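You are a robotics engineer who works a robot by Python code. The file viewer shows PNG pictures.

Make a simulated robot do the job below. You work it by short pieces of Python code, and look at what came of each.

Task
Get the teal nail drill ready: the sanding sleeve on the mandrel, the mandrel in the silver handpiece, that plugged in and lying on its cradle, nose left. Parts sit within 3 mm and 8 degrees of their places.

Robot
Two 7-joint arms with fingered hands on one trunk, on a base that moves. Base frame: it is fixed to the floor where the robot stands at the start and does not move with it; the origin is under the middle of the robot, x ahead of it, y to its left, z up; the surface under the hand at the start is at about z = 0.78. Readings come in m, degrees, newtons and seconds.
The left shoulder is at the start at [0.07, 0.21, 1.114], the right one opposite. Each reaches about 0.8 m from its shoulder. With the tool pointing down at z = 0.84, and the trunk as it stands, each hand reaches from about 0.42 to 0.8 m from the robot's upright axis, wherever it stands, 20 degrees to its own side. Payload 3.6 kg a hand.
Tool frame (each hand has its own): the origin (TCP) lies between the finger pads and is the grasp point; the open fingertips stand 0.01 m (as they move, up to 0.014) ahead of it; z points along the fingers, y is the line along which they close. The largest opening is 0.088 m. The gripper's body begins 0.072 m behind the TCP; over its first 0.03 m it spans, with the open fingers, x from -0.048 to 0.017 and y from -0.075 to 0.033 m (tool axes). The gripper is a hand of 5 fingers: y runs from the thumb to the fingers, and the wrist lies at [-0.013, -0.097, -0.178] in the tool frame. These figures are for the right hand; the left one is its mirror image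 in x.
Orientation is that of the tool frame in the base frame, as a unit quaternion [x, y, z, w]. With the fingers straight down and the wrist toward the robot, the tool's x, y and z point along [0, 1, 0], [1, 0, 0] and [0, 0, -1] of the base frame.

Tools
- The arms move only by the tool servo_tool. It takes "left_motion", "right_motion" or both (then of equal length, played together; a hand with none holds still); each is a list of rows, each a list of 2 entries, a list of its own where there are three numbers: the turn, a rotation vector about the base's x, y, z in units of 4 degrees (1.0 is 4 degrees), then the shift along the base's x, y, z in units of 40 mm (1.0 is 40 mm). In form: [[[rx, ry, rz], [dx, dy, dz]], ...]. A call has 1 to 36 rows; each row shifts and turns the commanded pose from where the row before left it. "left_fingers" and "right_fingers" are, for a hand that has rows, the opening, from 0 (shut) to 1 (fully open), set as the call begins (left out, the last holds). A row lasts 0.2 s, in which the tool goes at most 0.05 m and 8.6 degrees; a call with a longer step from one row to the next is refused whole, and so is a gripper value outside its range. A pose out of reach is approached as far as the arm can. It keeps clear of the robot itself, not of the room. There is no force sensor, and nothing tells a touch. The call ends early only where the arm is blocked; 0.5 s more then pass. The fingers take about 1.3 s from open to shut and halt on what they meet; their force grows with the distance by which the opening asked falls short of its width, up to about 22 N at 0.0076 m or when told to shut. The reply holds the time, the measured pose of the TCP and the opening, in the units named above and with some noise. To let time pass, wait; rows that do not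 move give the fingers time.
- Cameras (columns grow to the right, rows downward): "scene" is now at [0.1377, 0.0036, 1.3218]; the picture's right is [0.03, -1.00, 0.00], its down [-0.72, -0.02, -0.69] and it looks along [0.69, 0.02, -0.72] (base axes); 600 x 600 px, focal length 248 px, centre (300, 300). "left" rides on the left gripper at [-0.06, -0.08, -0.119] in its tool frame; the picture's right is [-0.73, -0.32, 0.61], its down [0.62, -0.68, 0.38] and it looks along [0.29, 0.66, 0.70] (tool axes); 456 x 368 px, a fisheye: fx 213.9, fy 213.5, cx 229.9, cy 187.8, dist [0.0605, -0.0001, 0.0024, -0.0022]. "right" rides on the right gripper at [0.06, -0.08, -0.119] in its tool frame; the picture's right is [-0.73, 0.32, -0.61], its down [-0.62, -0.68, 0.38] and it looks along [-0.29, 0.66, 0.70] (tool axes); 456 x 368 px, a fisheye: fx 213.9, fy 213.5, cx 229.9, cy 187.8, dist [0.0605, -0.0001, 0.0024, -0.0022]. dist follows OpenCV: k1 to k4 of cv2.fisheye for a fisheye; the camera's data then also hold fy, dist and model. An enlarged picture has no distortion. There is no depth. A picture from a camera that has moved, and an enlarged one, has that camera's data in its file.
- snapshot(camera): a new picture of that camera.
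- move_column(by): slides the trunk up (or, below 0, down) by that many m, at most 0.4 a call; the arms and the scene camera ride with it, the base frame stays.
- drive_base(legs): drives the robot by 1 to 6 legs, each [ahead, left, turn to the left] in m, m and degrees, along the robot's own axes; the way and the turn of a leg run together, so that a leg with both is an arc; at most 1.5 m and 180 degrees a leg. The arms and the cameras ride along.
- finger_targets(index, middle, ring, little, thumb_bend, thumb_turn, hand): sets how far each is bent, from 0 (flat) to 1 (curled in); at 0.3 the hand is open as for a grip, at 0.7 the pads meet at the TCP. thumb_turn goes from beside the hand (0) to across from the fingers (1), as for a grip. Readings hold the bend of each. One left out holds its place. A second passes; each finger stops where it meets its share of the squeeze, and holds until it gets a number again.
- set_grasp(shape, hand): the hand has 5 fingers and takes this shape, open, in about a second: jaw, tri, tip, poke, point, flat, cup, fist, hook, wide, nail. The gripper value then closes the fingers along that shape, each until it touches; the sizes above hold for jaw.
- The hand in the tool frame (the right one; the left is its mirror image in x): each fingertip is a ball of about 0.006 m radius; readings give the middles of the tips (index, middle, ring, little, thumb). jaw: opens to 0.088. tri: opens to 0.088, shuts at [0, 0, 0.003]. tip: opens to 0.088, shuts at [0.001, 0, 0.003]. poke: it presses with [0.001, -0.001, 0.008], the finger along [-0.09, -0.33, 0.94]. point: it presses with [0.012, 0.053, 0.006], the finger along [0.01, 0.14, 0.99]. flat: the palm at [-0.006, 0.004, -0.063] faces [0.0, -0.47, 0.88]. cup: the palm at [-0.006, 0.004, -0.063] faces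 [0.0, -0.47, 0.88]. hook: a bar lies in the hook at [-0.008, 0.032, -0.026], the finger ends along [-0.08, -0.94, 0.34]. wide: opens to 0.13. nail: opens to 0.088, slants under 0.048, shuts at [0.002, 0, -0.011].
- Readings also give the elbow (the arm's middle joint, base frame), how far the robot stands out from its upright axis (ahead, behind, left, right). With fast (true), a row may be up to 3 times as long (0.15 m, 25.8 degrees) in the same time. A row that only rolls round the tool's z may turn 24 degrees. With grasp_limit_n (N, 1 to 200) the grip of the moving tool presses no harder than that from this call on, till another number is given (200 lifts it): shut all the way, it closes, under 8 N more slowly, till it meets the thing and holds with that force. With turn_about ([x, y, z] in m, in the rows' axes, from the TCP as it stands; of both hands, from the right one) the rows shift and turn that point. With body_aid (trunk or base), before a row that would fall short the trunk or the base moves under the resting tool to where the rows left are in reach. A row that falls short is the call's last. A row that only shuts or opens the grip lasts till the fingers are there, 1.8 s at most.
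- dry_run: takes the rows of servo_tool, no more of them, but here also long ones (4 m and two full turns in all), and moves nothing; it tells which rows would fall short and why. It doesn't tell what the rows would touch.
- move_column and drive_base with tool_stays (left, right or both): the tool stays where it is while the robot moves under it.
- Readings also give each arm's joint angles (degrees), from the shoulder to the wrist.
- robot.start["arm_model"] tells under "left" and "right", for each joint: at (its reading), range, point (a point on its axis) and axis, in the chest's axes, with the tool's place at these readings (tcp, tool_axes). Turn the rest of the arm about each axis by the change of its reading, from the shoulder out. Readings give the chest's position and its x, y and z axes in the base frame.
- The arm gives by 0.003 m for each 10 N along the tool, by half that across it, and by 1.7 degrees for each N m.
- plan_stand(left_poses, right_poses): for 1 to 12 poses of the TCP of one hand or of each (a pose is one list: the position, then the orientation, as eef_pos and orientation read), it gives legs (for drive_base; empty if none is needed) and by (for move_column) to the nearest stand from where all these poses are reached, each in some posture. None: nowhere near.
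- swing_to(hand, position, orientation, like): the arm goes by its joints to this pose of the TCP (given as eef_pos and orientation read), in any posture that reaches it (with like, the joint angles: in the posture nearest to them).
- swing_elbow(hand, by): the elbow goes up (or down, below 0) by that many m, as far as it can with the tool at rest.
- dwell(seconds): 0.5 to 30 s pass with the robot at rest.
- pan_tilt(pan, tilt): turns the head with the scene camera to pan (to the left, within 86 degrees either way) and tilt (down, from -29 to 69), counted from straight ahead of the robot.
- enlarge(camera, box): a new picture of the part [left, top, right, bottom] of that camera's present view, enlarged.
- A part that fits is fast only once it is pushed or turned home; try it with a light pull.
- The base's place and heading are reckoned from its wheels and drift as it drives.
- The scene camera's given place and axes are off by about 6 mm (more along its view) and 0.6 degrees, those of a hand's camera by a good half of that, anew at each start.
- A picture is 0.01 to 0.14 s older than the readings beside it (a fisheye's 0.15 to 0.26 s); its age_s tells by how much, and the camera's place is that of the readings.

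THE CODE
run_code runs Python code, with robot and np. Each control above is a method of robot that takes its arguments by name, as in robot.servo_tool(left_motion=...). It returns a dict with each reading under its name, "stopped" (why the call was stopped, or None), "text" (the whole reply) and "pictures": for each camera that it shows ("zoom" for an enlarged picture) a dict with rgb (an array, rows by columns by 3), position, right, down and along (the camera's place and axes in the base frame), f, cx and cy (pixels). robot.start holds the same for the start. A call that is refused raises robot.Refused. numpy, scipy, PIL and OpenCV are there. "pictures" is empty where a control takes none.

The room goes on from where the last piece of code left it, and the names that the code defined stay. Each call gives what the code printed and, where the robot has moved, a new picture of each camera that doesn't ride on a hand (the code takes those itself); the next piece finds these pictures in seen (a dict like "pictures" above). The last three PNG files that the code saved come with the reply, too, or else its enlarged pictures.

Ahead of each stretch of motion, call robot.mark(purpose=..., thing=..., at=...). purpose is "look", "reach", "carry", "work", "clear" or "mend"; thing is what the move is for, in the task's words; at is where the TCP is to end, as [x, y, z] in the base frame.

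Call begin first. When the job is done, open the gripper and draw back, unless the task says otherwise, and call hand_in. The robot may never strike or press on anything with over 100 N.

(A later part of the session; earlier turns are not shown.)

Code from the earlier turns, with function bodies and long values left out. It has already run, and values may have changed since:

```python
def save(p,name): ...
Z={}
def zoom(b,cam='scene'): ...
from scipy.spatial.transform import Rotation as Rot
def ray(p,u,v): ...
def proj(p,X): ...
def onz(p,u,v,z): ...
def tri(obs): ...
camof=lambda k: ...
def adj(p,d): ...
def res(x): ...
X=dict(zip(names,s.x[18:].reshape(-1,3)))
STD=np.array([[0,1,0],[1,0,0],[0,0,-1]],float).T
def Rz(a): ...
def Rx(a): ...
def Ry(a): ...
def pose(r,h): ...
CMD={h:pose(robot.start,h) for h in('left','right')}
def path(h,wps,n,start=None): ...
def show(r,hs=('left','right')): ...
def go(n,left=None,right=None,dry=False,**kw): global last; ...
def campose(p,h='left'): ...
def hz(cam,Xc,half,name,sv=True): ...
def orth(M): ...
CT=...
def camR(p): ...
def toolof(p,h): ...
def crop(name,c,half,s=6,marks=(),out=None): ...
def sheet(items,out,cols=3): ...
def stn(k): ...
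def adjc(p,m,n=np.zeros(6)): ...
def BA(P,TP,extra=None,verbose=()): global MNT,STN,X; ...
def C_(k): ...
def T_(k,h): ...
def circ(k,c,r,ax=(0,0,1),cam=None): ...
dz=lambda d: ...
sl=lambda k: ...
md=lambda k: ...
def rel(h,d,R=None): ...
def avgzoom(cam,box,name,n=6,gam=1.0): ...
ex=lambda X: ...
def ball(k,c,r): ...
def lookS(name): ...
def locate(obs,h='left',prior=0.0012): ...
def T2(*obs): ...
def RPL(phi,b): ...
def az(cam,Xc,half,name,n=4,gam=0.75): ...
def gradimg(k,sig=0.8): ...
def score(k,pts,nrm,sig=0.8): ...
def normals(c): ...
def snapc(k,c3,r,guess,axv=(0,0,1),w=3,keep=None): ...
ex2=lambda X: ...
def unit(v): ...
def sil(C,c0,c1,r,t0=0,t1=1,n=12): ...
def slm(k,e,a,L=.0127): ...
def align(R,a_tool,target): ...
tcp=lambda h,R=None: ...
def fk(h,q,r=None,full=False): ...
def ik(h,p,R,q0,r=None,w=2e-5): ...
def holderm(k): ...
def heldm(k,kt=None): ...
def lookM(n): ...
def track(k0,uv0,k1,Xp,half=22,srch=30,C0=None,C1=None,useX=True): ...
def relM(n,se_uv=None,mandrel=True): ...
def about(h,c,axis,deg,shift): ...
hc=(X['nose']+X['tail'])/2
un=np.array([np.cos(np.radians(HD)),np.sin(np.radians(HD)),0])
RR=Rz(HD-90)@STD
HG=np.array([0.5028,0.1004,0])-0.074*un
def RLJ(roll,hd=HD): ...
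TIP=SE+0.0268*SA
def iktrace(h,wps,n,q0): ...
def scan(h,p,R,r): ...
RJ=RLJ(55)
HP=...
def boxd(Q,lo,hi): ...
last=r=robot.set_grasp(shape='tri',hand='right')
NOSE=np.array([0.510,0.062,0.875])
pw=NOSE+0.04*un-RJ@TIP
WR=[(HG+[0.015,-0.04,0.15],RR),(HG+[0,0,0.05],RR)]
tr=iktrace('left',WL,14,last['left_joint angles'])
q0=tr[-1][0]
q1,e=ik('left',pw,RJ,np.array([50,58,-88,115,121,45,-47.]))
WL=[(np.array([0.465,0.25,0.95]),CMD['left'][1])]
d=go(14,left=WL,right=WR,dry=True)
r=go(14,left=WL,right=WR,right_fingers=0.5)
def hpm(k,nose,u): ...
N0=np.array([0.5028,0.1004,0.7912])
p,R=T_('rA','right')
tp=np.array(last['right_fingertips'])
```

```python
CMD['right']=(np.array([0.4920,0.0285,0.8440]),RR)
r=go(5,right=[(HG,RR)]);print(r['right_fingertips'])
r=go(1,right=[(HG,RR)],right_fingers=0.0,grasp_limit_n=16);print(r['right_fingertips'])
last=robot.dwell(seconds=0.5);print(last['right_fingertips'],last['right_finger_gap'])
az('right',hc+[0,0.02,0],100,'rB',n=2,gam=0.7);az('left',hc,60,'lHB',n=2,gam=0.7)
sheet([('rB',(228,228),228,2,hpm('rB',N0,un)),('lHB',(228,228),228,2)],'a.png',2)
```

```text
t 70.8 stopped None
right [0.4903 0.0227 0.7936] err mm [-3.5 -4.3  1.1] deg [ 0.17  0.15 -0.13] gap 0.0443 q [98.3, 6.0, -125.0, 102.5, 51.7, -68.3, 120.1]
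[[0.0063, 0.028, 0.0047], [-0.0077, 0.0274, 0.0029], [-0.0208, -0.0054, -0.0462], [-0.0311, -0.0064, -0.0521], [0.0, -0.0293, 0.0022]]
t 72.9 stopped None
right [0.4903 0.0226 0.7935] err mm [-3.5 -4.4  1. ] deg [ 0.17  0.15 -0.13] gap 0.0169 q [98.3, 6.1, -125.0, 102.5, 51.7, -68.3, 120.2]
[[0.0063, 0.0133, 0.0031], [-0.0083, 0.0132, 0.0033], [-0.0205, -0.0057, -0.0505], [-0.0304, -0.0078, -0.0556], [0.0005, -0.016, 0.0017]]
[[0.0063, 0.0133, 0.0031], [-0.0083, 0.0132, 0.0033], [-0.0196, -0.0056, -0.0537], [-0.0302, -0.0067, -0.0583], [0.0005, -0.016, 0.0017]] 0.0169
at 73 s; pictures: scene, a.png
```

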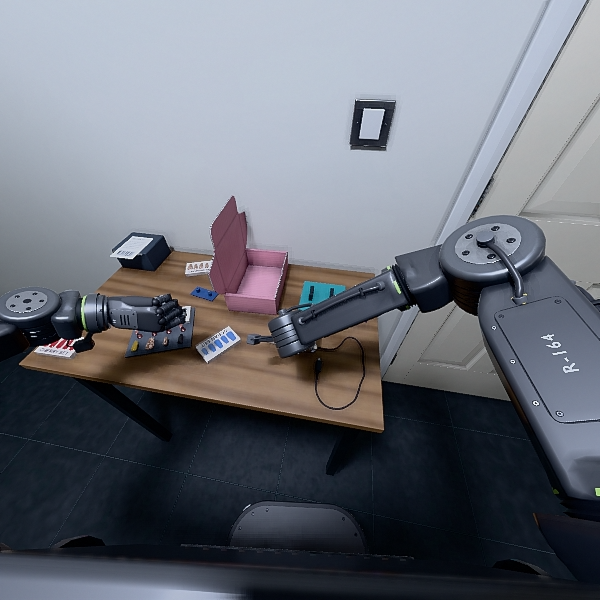

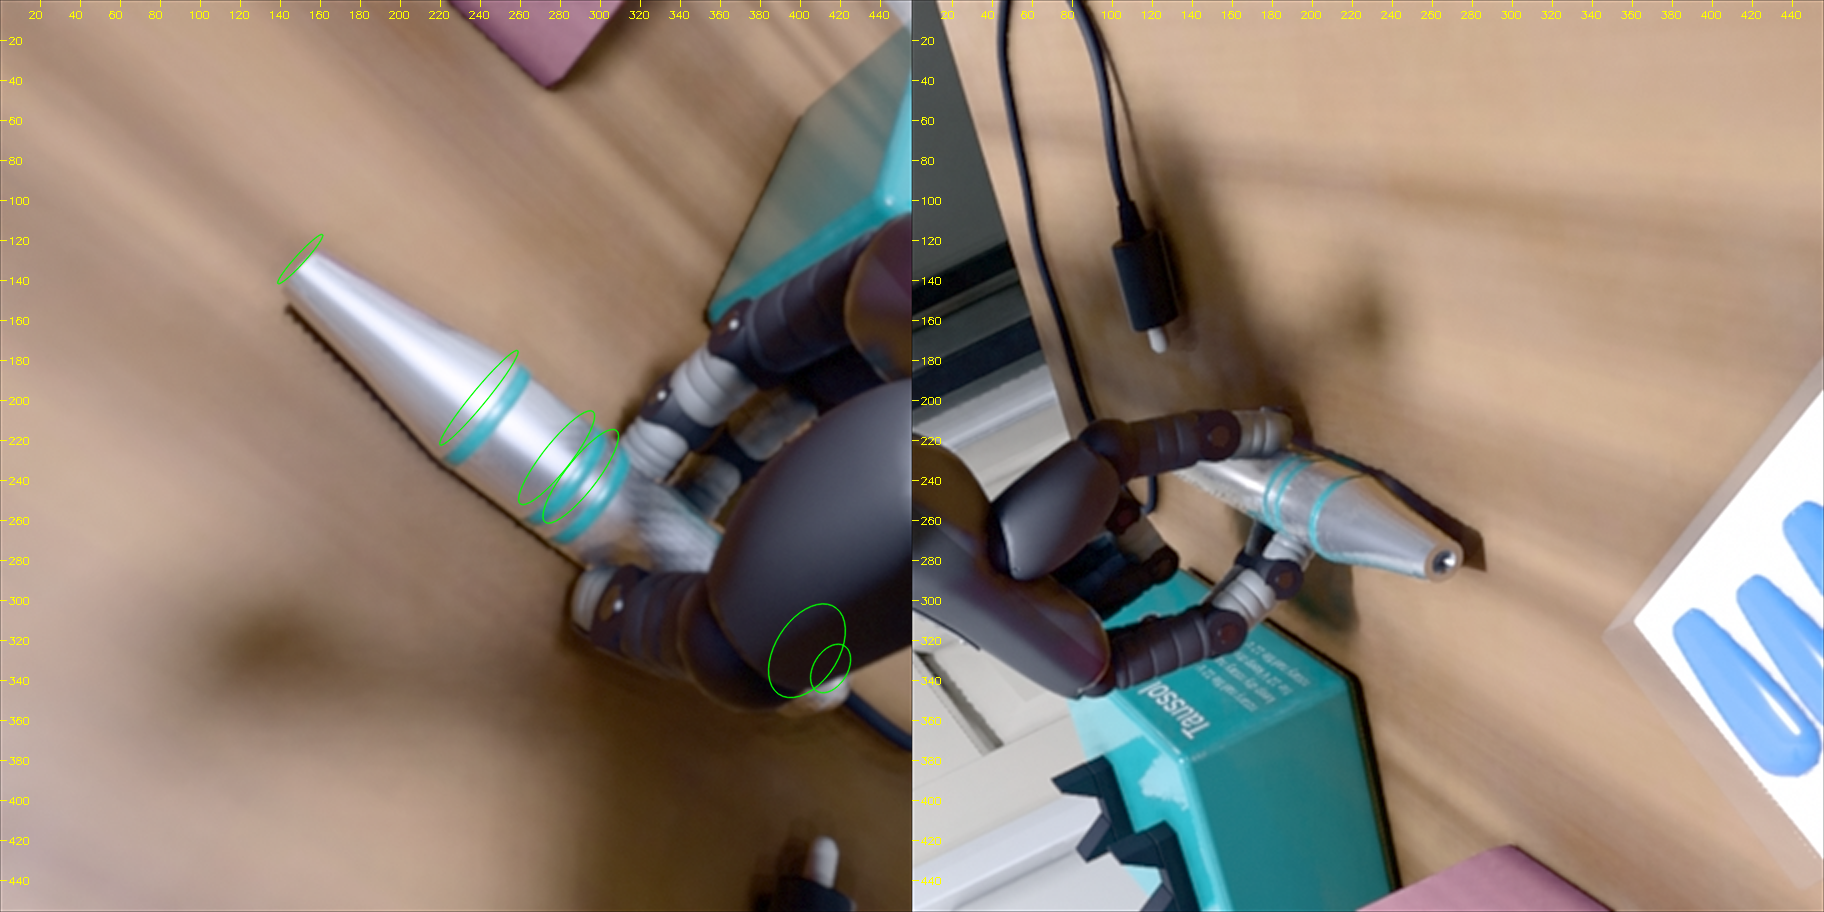

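```python
robot.mark(purpose='carry',thing='silver handpiece',at=(NOSE-0.076*un).tolist())
CMD['right']=(np.array([0.4910,0.0235,0.7935]),RR)
r=go(3,right=[rel('right',[0.001,-0.002,0.016])]);print(r['right_fingertips'])
last=robot.dwell(seconds=0.5);print(last['right_fingertips'],last['right_finger_gap'])
p,R=pose(last,'right')
az('right',p+0.03*un,100,'rC',n=2,gam=0.7);az('left',p+0.03*un,50,'lHC',n=2,gam=0.7)
sheet([('rC',(228,228),228,2,hpm('rC',T_('rC','right')[0]+0.076*un+[0,0,-0.002],un)),('lHC',(228,228),228,2)],'a.png',2)
```

```text
t 74.5 stopped None
right [0.4934 0.0218 0.8079] err mm [ 1.4  0.3 -1.6] deg [ 0.09  0.08 -0.13] gap 0.017 q [100.8, 6.6, -124.6, 103.6, 53.8, -68.0, 119.3]
[[0.0063, 0.0133, 0.0031], [-0.0083, 0.0132, 0.0033], [-0.0209, -0.0045, -0.0543], [-0.0316, -0.0058, -0.0592], [0.0005, -0.016, 0.0017]]
[[0.0063, 0.0133, 0.0031], [-0.0083, 0.0132, 0.0033], [-0.0209, -0.0045, -0.0543], [-0.0316, -0.0058, -0.0592], [0.0005, -0.016, 0.0017]] 0.017
at 75 s; pictures: scene, a.png
```

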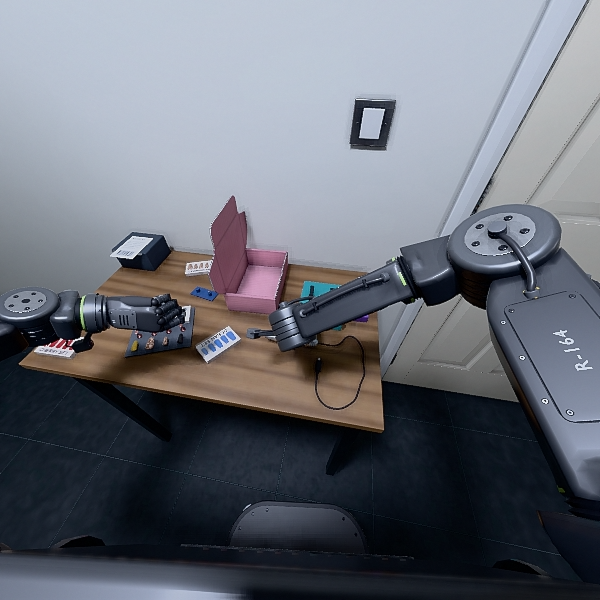

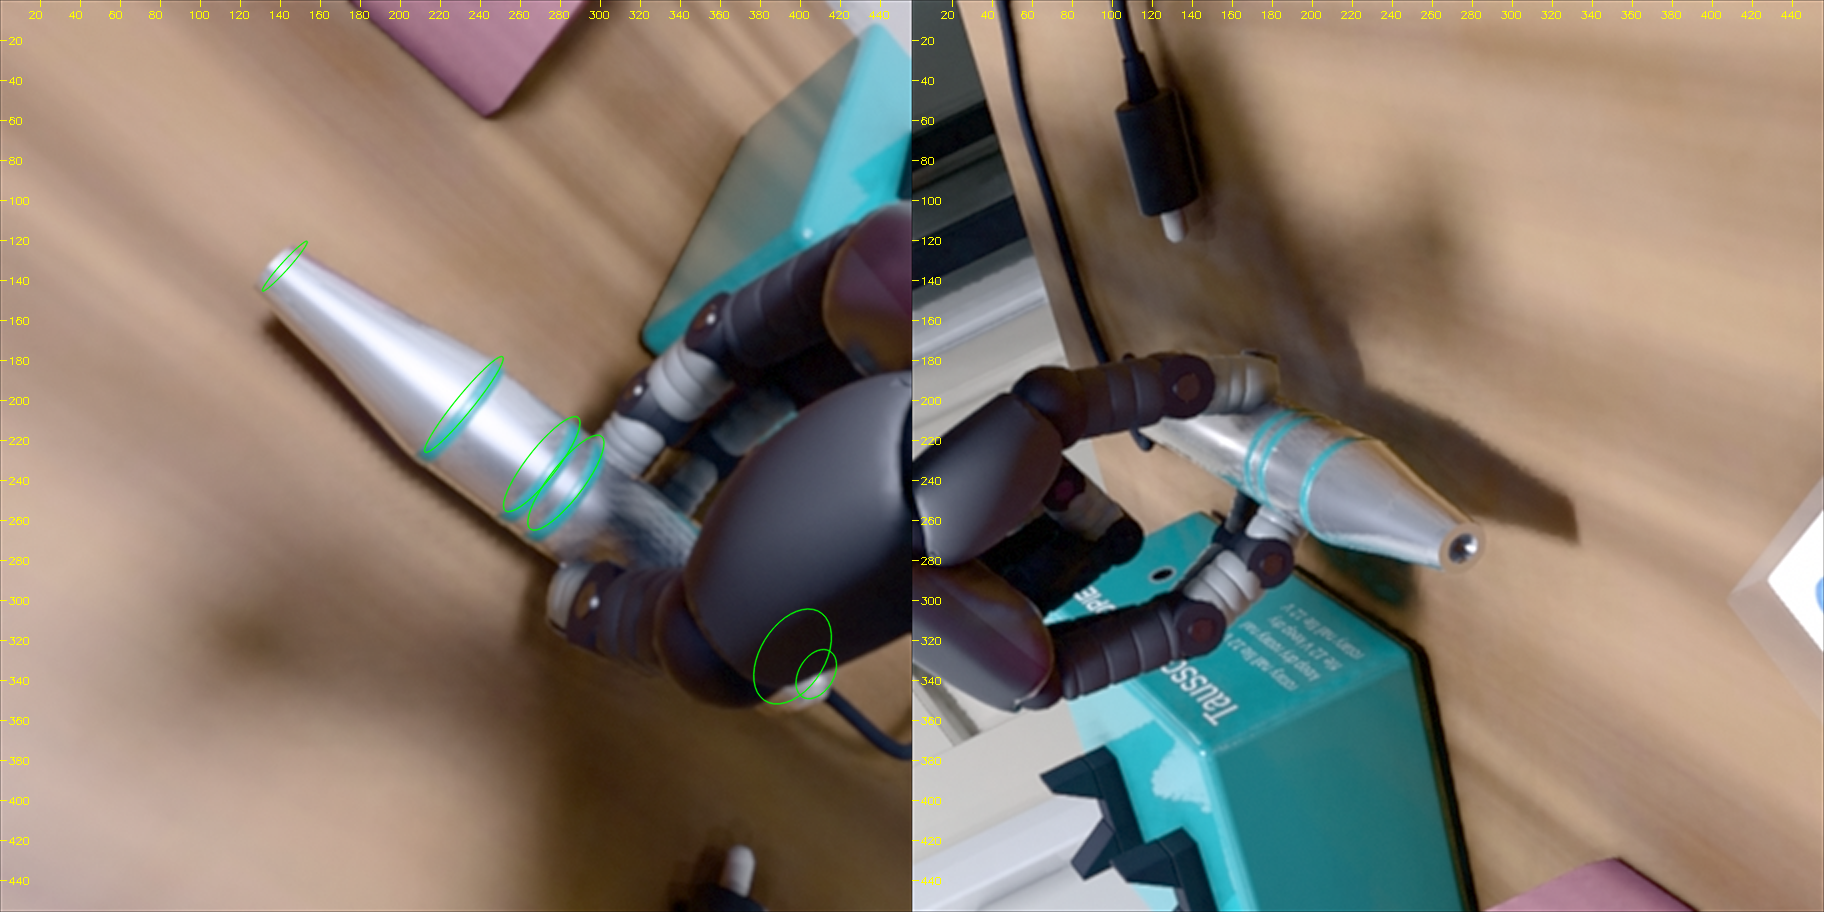

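```python
r=go(6,right=[(NOSE-0.076*un+[0,0,0.002],RR)]);print(r['right_finger_gap'])
pw=NOSE+0.04*un-RJ@TIP
q0=np.array(last['left_joint angles']);q1,e=ik('left',pw,RJ,np.array([48,62,-85,118,124,46,-52.]));print(q1,e)
rc=CMD['right'][0]+RR@CT['right'][0]
for t in np.linspace(0,1,9):
    p,R,pts=fk('left',q0+(q1-q0)*t,full=True);Q=p+HP@R.T
    print(p.round(3),'min z',Q[:,2].min().round(3),'lid',round(boxd(Q,[0.565,0.2,0.7],[0.85,0.232,1.035]),3),'rcam',np.linalg.norm(Q-rc,axis=1).min().round(3),'nose',np.linalg.norm(Q-NOSE,axis=1).min().round(3),'elbow',pts[3].round(2))
```

```text
t 76.7 stopped None
right [ 0.5033 -0.0121  0.8754] err mm [ 2.6  1.3 -1.6] deg [ 0.17  0.15 -0.13] gap 0.017 q [109.3, 15.1, -121.7, 110.1, 60.0, -68.3, 112.4]
0.017
[ 46.763   58.9139 -85.4661 118.8712 122.6905  47.6259 -52.7148] 6.466548709021092e-07
[0.462 0.249 0.953] min z 0.921 lid 0.104 rcam 0.17 nose 0.202 elbow [0.1  0.52 1.1 ]
[0.48  0.246 0.924] min z 0.894 lid 0.087 rcam 0.169 nose 0.177 elbow [0.11 0.52 1.08]
[0.494 0.24  0.9  ] min z 0.872 lid 0.071 rcam 0.171 nose 0.156 elbow [0.12 0.51 1.07]
[0.505 0.229 0.88 ] min z 0.856 lid 0.051 rcam 0.161 nose 0.14 elbow [0.13 0.51 1.05]
[0.514 0.214 0.866] min z 0.846 lid 0.037 rcam 0.153 nose 0.126 elbow [0.15 0.5  1.03]
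[0.522 0.196 0.858] min z 0.837 lid 0.028 rcam 0.145 nose 0.114 elbow [0.16 0.49 1.02]
[0.526 0.176 0.857] min z 0.832 lid 0.023 rcam 0.137 nose 0.089 elbow [0.18 0.48 1.01]
[0.528 0.155 0.861] min z 0.833 lid 0.024 rcam 0.128 nose 0.063 elbow [0.19 0.47 1.  ]
[0.526 0.133 0.871] min z 0.841 lid 0.033 rcam 0.116 nose 0.039 elbow [0.21 0.46 0.99]
at 77 s; pictures: scene
```

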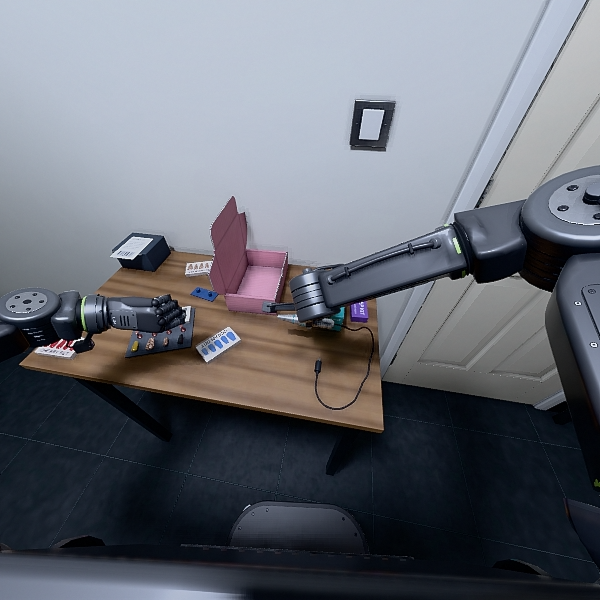

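```python
pw2=pw+[-0.012,0,0.006];q1,e=ik('left',pw2,RJ,q1)
robot.mark(purpose='carry',thing='mandrel with the sanding sleeve',at=(NOSE-RJ@TIP).tolist())
last=r=robot.swing_to(hand='left',position=pw2.tolist(),orientation=Rot.from_matrix(RJ).as_quat().tolist(),like=q1.tolist())
CMD['left']=(pw2,RJ);show(r);print(r['left_elbow'])
last=robot.dwell(seconds=0.5)
J=NOSE+0.02*un
az('left',J,75,'lJ1',n=2,gam=0.75);az('right',J,75,'rJ1',n=2,gam=0.75);az('scene',J,36,'sJ1',n=2,gam=0.75)
sheet([('lJ1',(228,228),228,2),('rJ1',(228,228),228,2),('sJ1',(300,300),228,2)],'a.png',2)
```

```text
t 79.2 stopped None
left [0.5144 0.1337 0.8764] err mm [ 0.4  0.9 -1. ] deg [-0.31  0.03  0.15] gap 0.0015 q [42.8, 60.4, -81.7, 122.4, 123.2, 47.8, -55.4]
right [ 0.5041 -0.0131  0.8752] err mm [ 3.4  0.3 -1.8] deg [ 0.17  0.15 -0.13] gap 0.017 q [109.4, 15.1, -121.6, 110.1, 60.1, -68.4, 112.4]
[0.1947, 0.463, 0.9862]
at 80 s; pictures: scene, a.png
```

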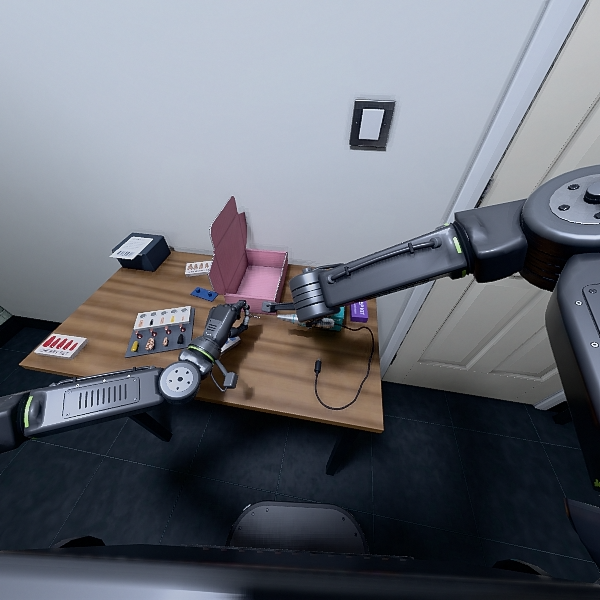

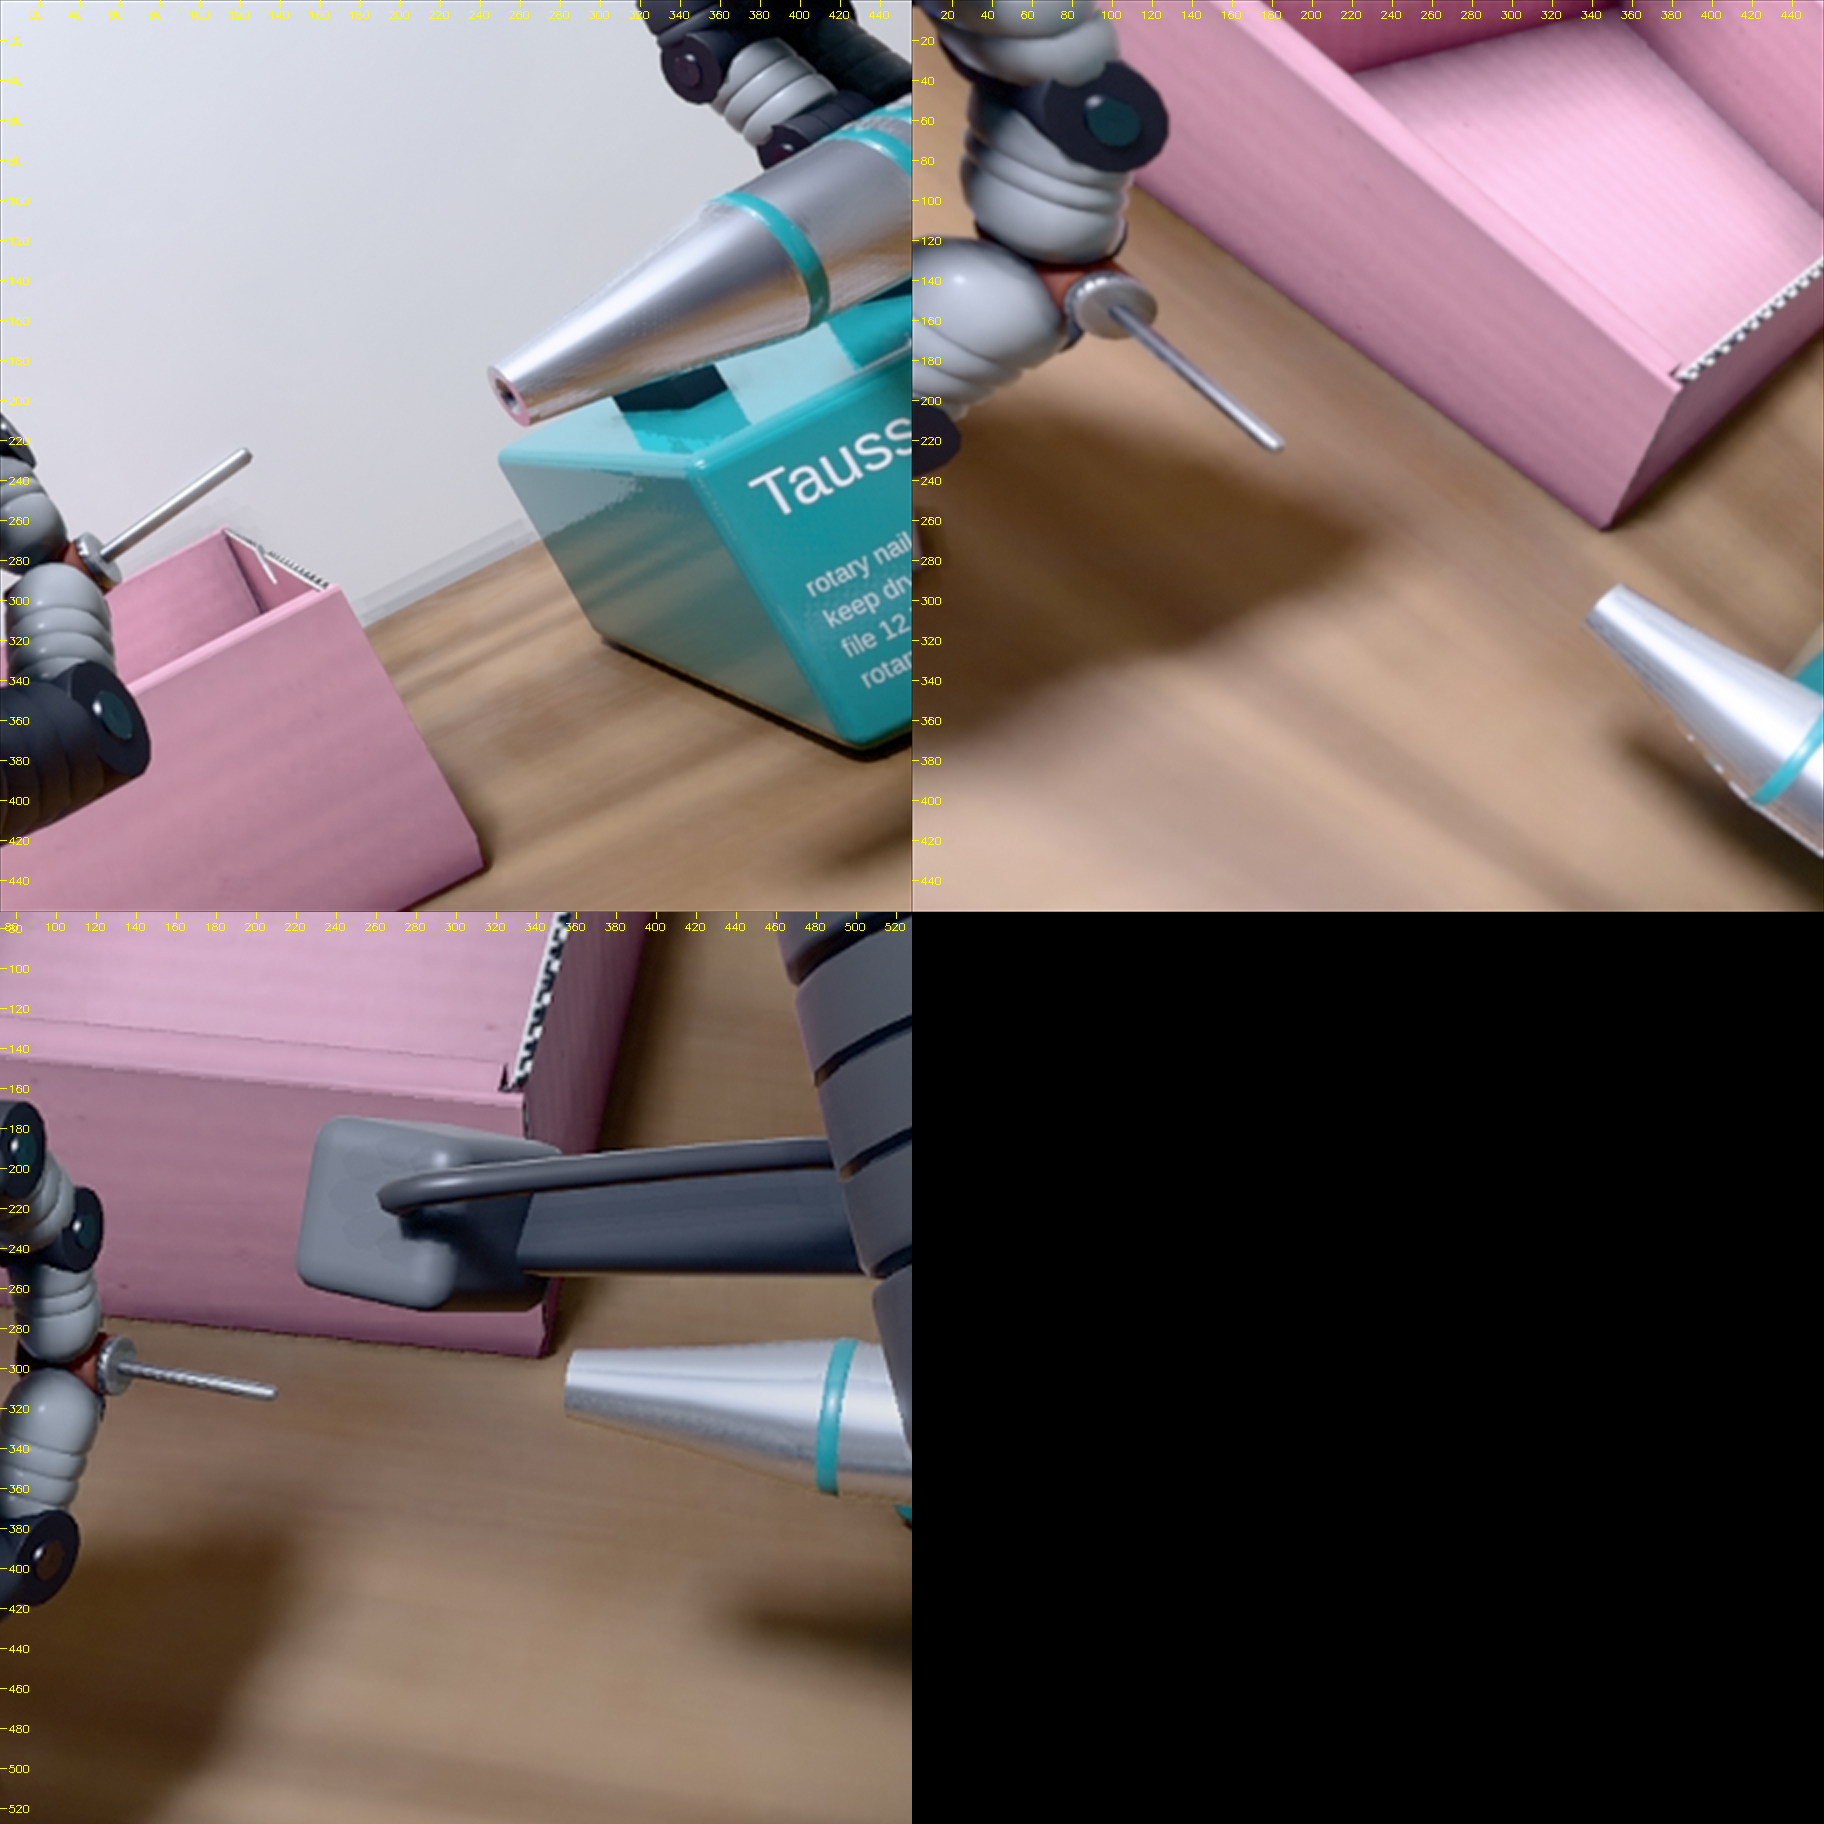

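```python
az('right',NOSE-0.028*un,62,'rJ2',n=2,gam=0.85);az('left',NOSE-0.028*un,55,'lJ2',n=2,gam=0.75)
tip=T2(('lJ1',124,226.5),('rJ1',185,224));base=T2(('lJ1',52.5,277),('rJ1',101,155));nose=T2(('lJ1',255,198),('rJ1',345,302))
print(tip,base,nose);print(unit(tip[0]-base[0]),np.linalg.norm(tip[0]-base[0]))
p,R=T_('lJ1','left');print(R.T@unit(tip[0]-base[0]),R.T@(base[0]-p),last['left_fingertips'])
print(T2(('lJ1',124,226.5),('sJ1',210,312.5)),T2(('lJ1',52.5,277),('sJ1',132,299)),T2(('lJ1',255,198),('sJ1',356,306.5)))
sheet([('lJ2',(228,228),228,2,hpm('lJ2',nose[0],un)),('rJ2',(228,228),228,2,hpm('rJ2',nose[0],un))],'a.png',2)
```

```text
(array([0.5003, 0.1027, 0.8832]), [0.0, 0.0]) (array([0.5062, 0.1254, 0.8803]), [0.0005, 0.0005]) (array([0.5127, 0.0633, 0.8724]), [0.0001, 0.0001])
[-0.2494 -0.9606  0.123 ] 0.023706214940505312
[-0.991   0.0142  0.1334] [-0.0104 -0.0011 -0.0063] [[-0.0038, 0.0053, -0.011], [0.0064, -0.002, -0.0484], [0.021, -0.0036, -0.054], [0.0306, -0.0049, -0.0587], [-0.0028, -0.0095, -0.0114]]
(array([0.4997, 0.1031, 0.8833]), [0.0003, 0.0003]) (array([0.5061, 0.1257, 0.8802]), [0.0007, 0.0007]) (array([0.5119, 0.0645, 0.8728]), [0.0007, 0.0007])
at 80 s; pictures: a.png
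```

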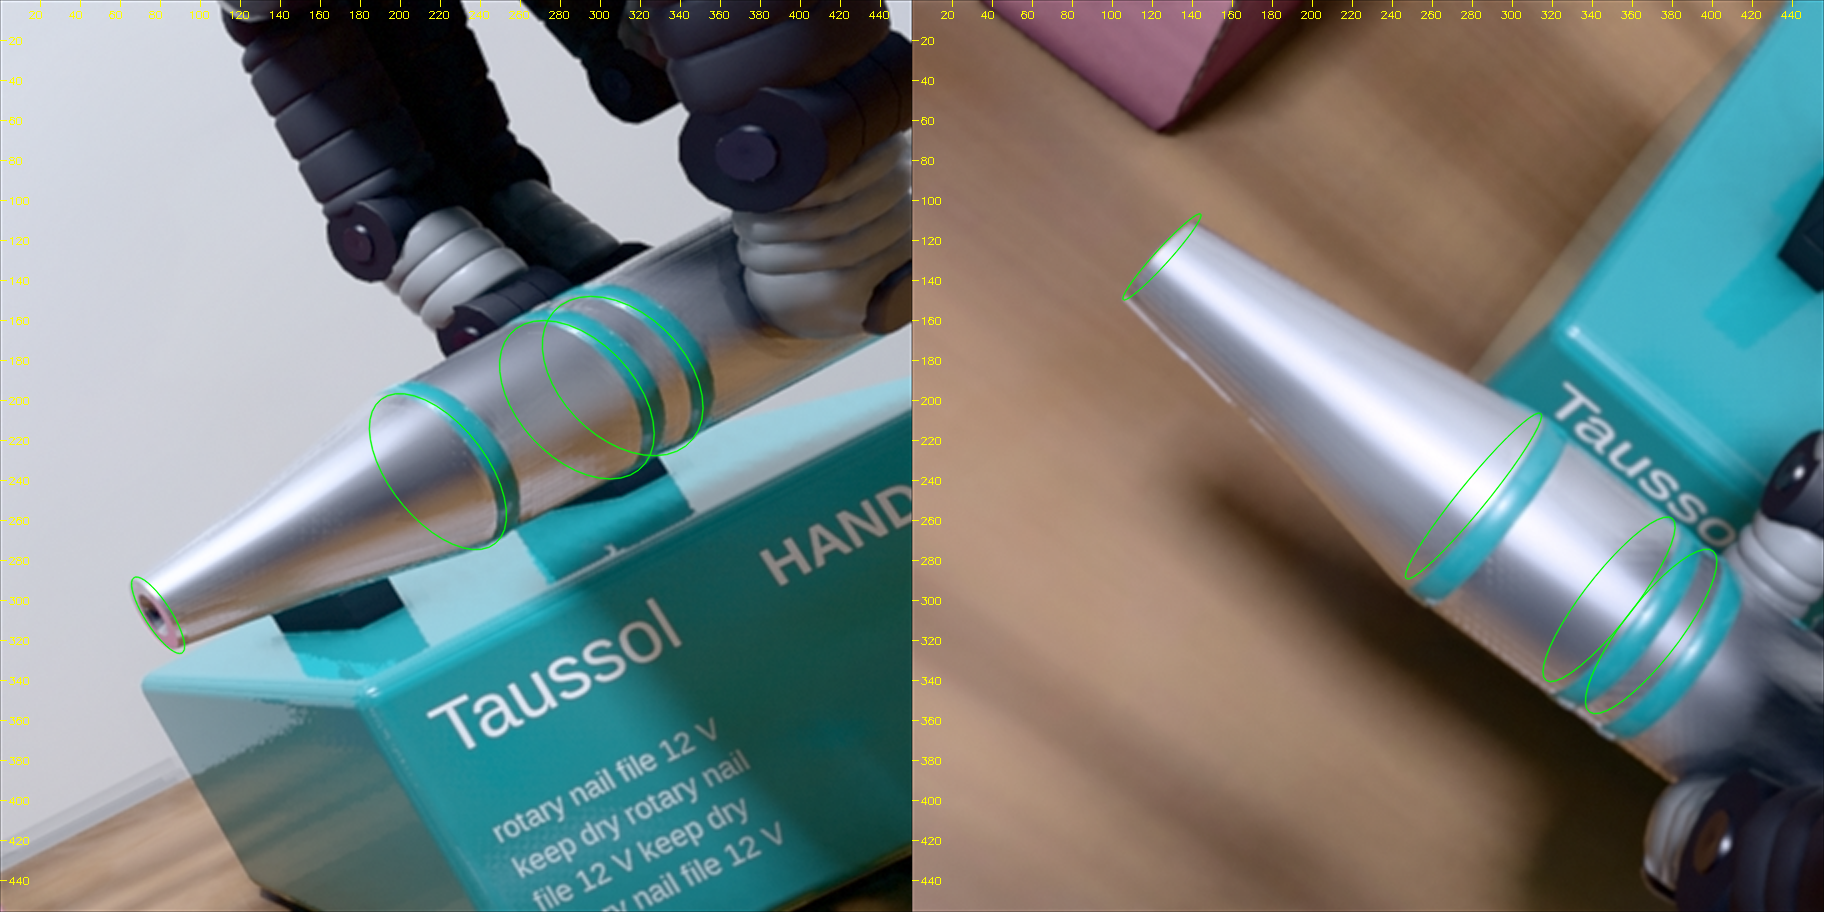

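```python
uh=unit(un+[0,0,-0.01])
def corr(tip,base,nose,gap,rot=True):
    a=unit(tip-base);w=np.cross(a,-uh);ang=np.degrees(np.arcsin(np.linalg.norm(w)))
    v=tip-nose;print('angle',round(ang,2),'gap mm',round(v@uh*1000,2),'lateral mm',np.round((v-(v@uh)*uh)*1000,2))
    p,R=toolof(robot.snapshot(camera='left')['pictures']['left'],'left')
    c=CMD['left'][0]+(tip-p)
    return about('left',c,w,ang if rot else 0,nose+gap*uh-tip)
tg=corr(tip[0],base[0],nose[0],0.006)
d=go(6,left=[tg,(tg[0]-0.03*uh,tg[1])],dry=True);assert 'every row' in d['text']
r=go(7,left=[tg])
last=robot.dwell(seconds=0.5);print(last['left_finger_gap'],last['left_elbow'])
J=nose[0]+0.012*uh
def lookJ(n,half=38):
    az('left',J,half,'l'+n,n=2,gam=0.85);az('right',J,half,'r'+n,n=2,gam=0.85)
    sheet([('l'+n,(228,228),228,2),('r'+n,(228,228),228,2)],'a.png',2)
lookJ('K1')
```

```text
angle 9.95 gap mm 37.42 lateral mm [-17.01   2.2   11.17]
every row is in reach
left fingertips at the last pose, as now bent (base frame): [[0.513, 0.07, 0.881], [0.482, 0.09, 0.896], [0.48, 0.105, 0.896], [0.478, 0.116, 0.897], [0.505, 0.072, 0.87]]
t 81.8 stopped None
left [0.5229 0.1034 0.8699] err mm [-0.3  1.6 -0.3] deg [ 0.14 -0.04  0.02] gap 0.0003 q [45.3, 50.8, -84.7, 122.2, 132.2, 60.7, -73.6]
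0.0003 [0.2258, 0.4317, 0.9604]
at 82 s; pictures: scene, a.png
```

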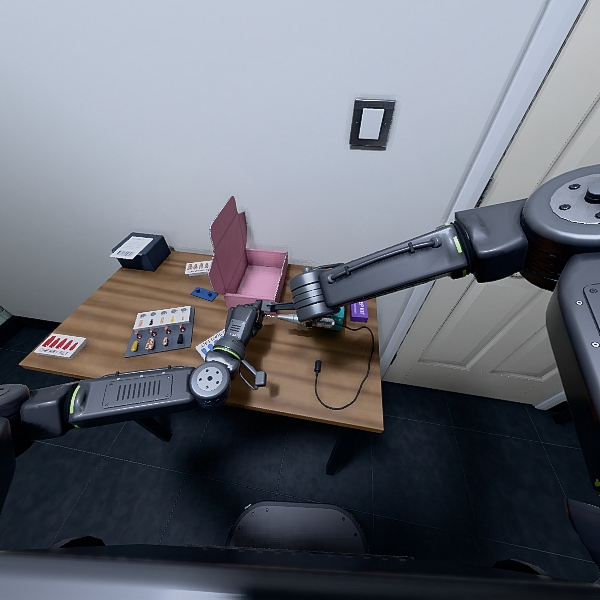

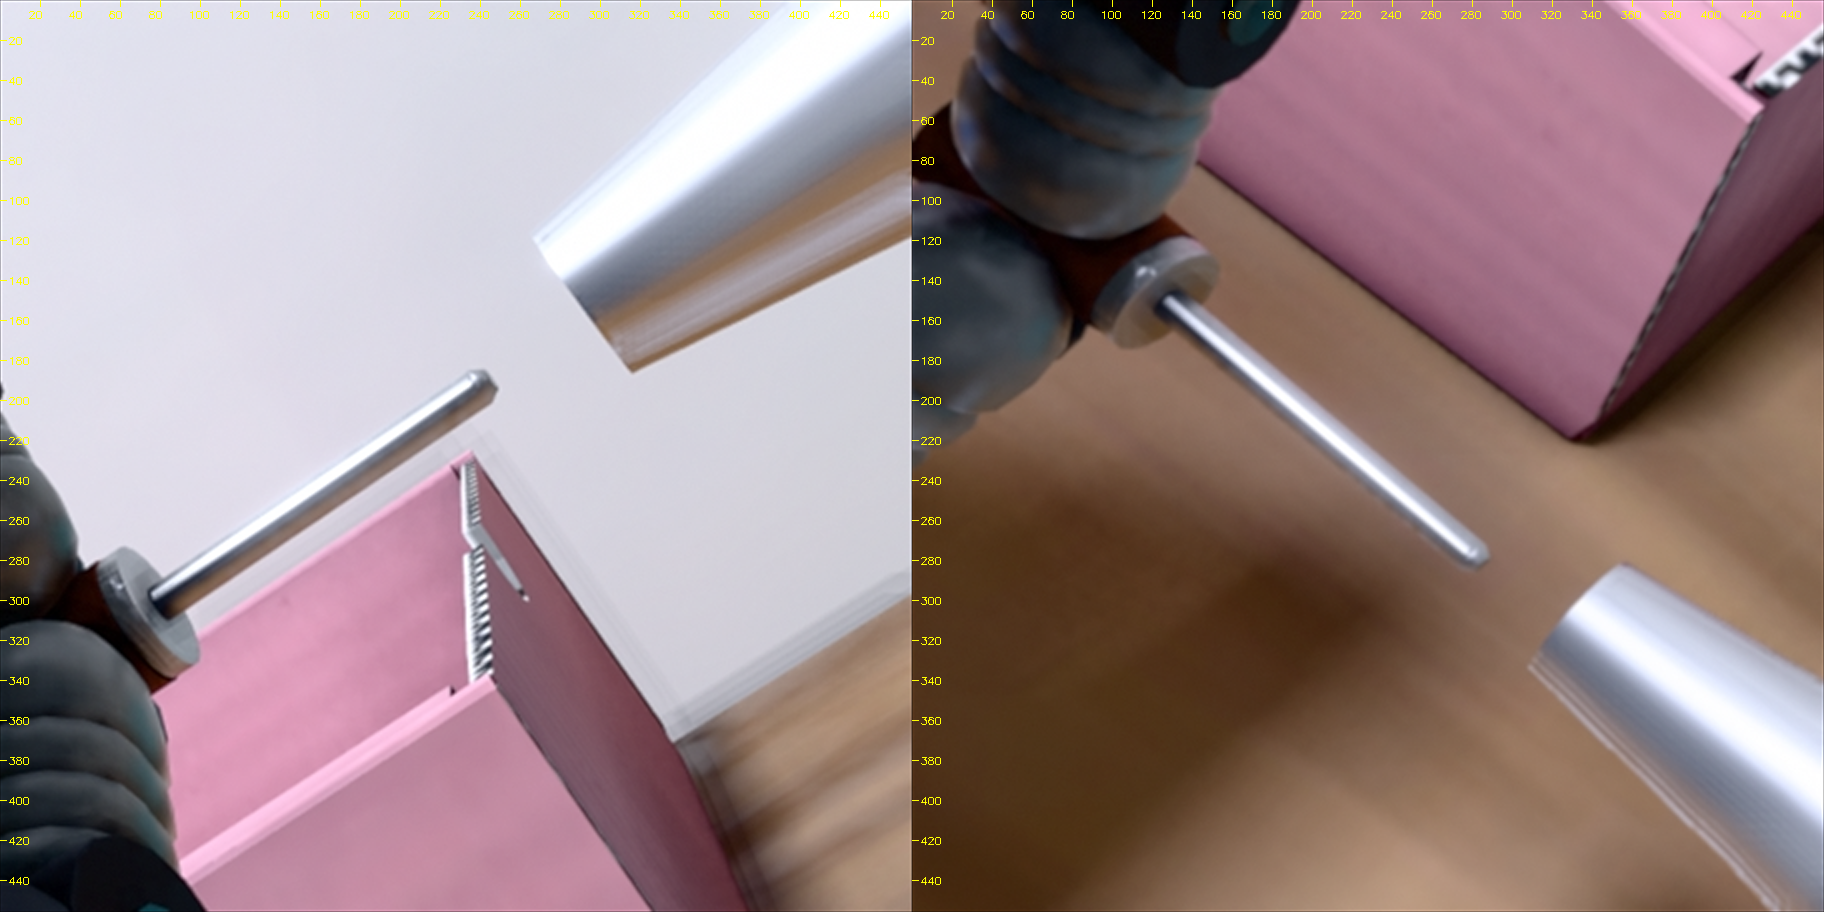

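```python
def meas(n,t,b,no):
    o=[T2(('l'+n,*x[0]),('r'+n,*x[1])) for x in(t,b,no)];print([x[1] for x in o]);return [x[0] for x in o]
tip,base,nose=meas('K1',((245.5,190),(286,281.5)),((80,301),(127.5,150)),((291.5,152.5),(333,307.5)))
p,R=T_('lK1','left');print(R.T@unit(tip-base),R.T@(base-p),last['left_fingertips'])
robot.mark(purpose='work',thing='mandrel into the handpiece',at=(CMD['left'][0]-0.026*uh).tolist())
tg=corr(tip,base,nose,0.001)
r=go(3,left=[tg])
last=robot.dwell(seconds=0.5);print(last['left_finger_gap'])
J=nose+0.012*uh;lookJ('K2')
```

```text
[[0.0004, 0.0004], [0.0001, 0.0001], [0.0003, 0.0003]]
[-0.9953 -0.0216  0.094 ] [-0.0098 -0.0014 -0.0053] [[-0.0034, 0.0055, -0.0107], [0.0064, -0.002, -0.0484], [0.021, -0.0036, -0.054], [0.0306, -0.0049, -0.0587], [-0.0021, -0.0098, -0.0112]]
angle 3.25 gap mm 6.66 lateral mm [-0.87  0.1  -0.52]
t 83.3 stopped None
left [0.5217 0.0953 0.8703] err mm [ 0.2 -1.3 -0.2] deg [-0.07  0.14 -0.26] gap 0.0003 q [44.4, 48.1, -84.3, 122.2, 133.1, 65.3, -75.8]
0.0003
at 84 s; pictures: scene, a.png
```

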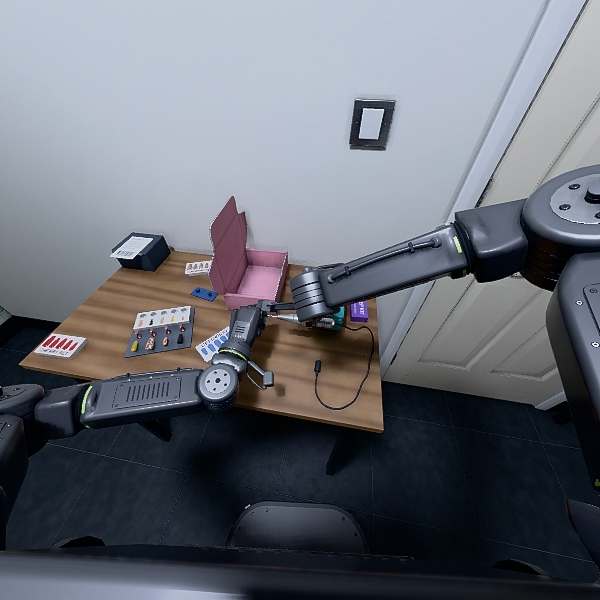

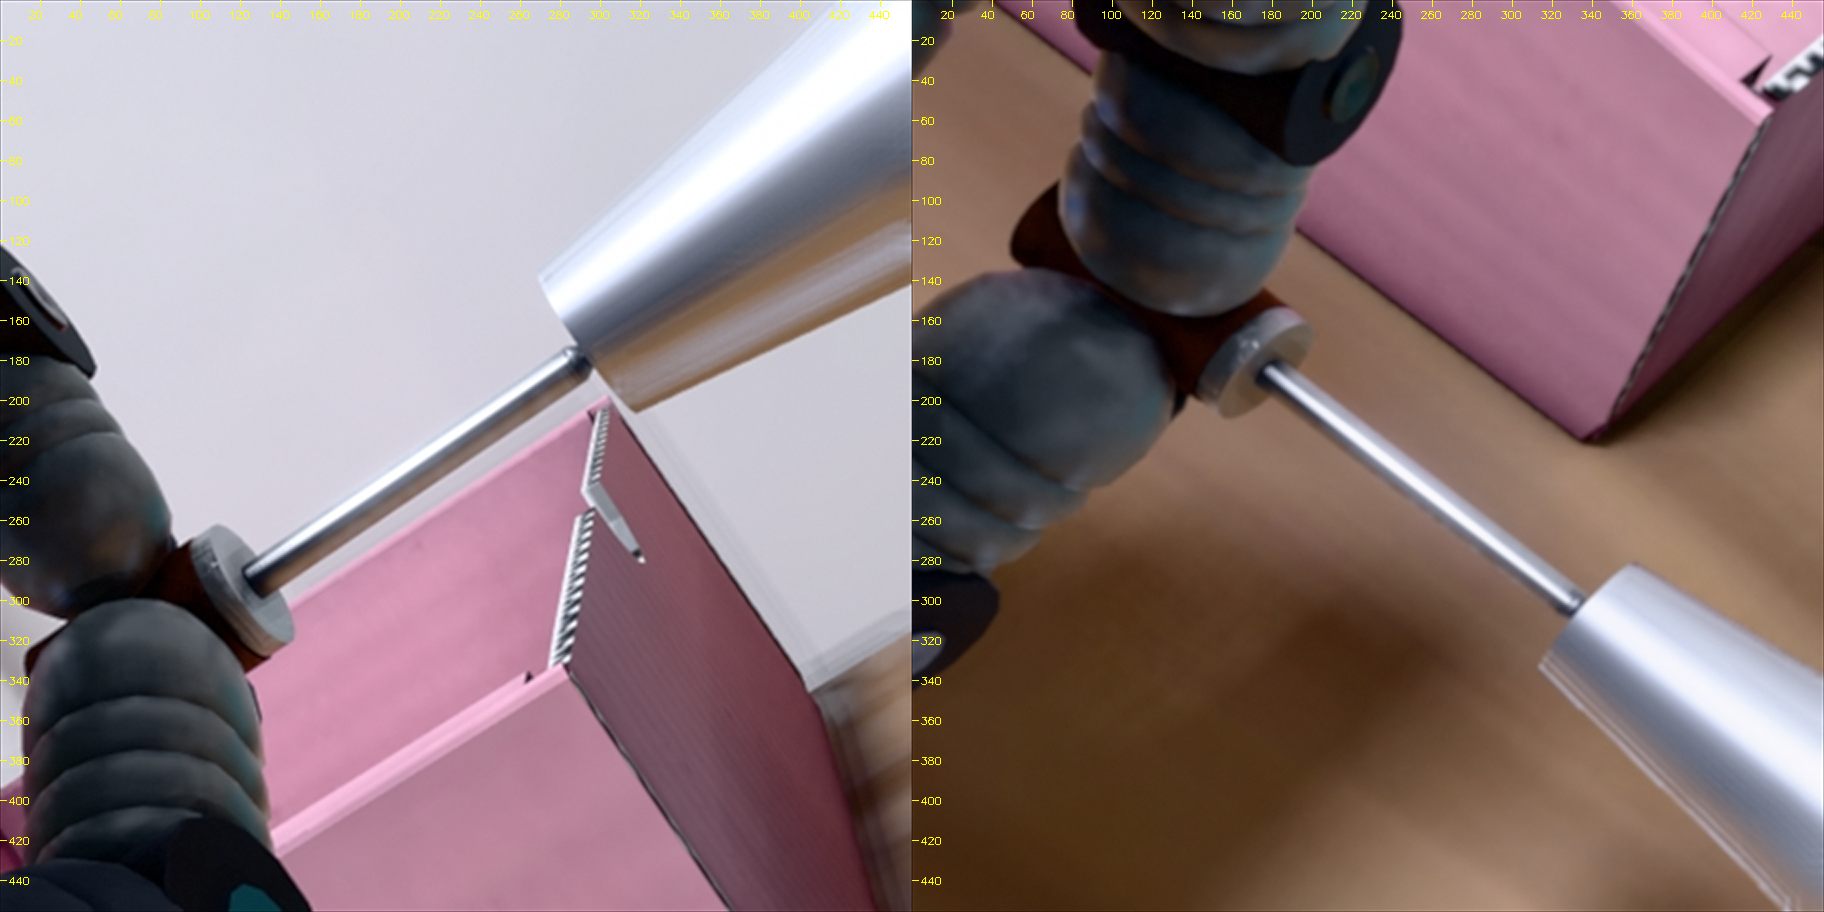

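```python
tip,base,nose=meas('K2',((293,176.5),(334,304)),((129,290),(178,185.5)),((294,172.5),(338,307)))
tg=corr(tip,base,nose,-0.008,rot=False)
r=go(5,left=[tg])
last=robot.dwell(seconds=0.5);print(last['left_finger_gap'],last['left_fingertips'],last['right_eef_pos'])
J=nose+0.010*uh;lookJ('K3')
```

```text
[[0.0006, 0.0006], [0.0006, 0.0006], [0.0008, 0.0008]]
angle 1.3 gap mm 0.54 lateral mm [ 0.2  -0.03 -0.32]
t 85.3 stopped None
left [0.5223 0.0874 0.8714] err mm [ 2.  -0.8  0.5] deg [-0.07  0.14 -0.26] gap 0.0009 q [44.5, 46.5, -84.2, 122.0, 133.6, 66.1, -77.0]
0.0009 [[-0.0036, 0.005, -0.0105], [0.0064, -0.002, -0.0484], [0.021, -0.0036, -0.054], [0.0306, -0.0049, -0.0587], [-0.0016, -0.0092, -0.0109]] [0.503, -0.0148, 0.8744]
at 86 s; pictures: scene, a.png
```

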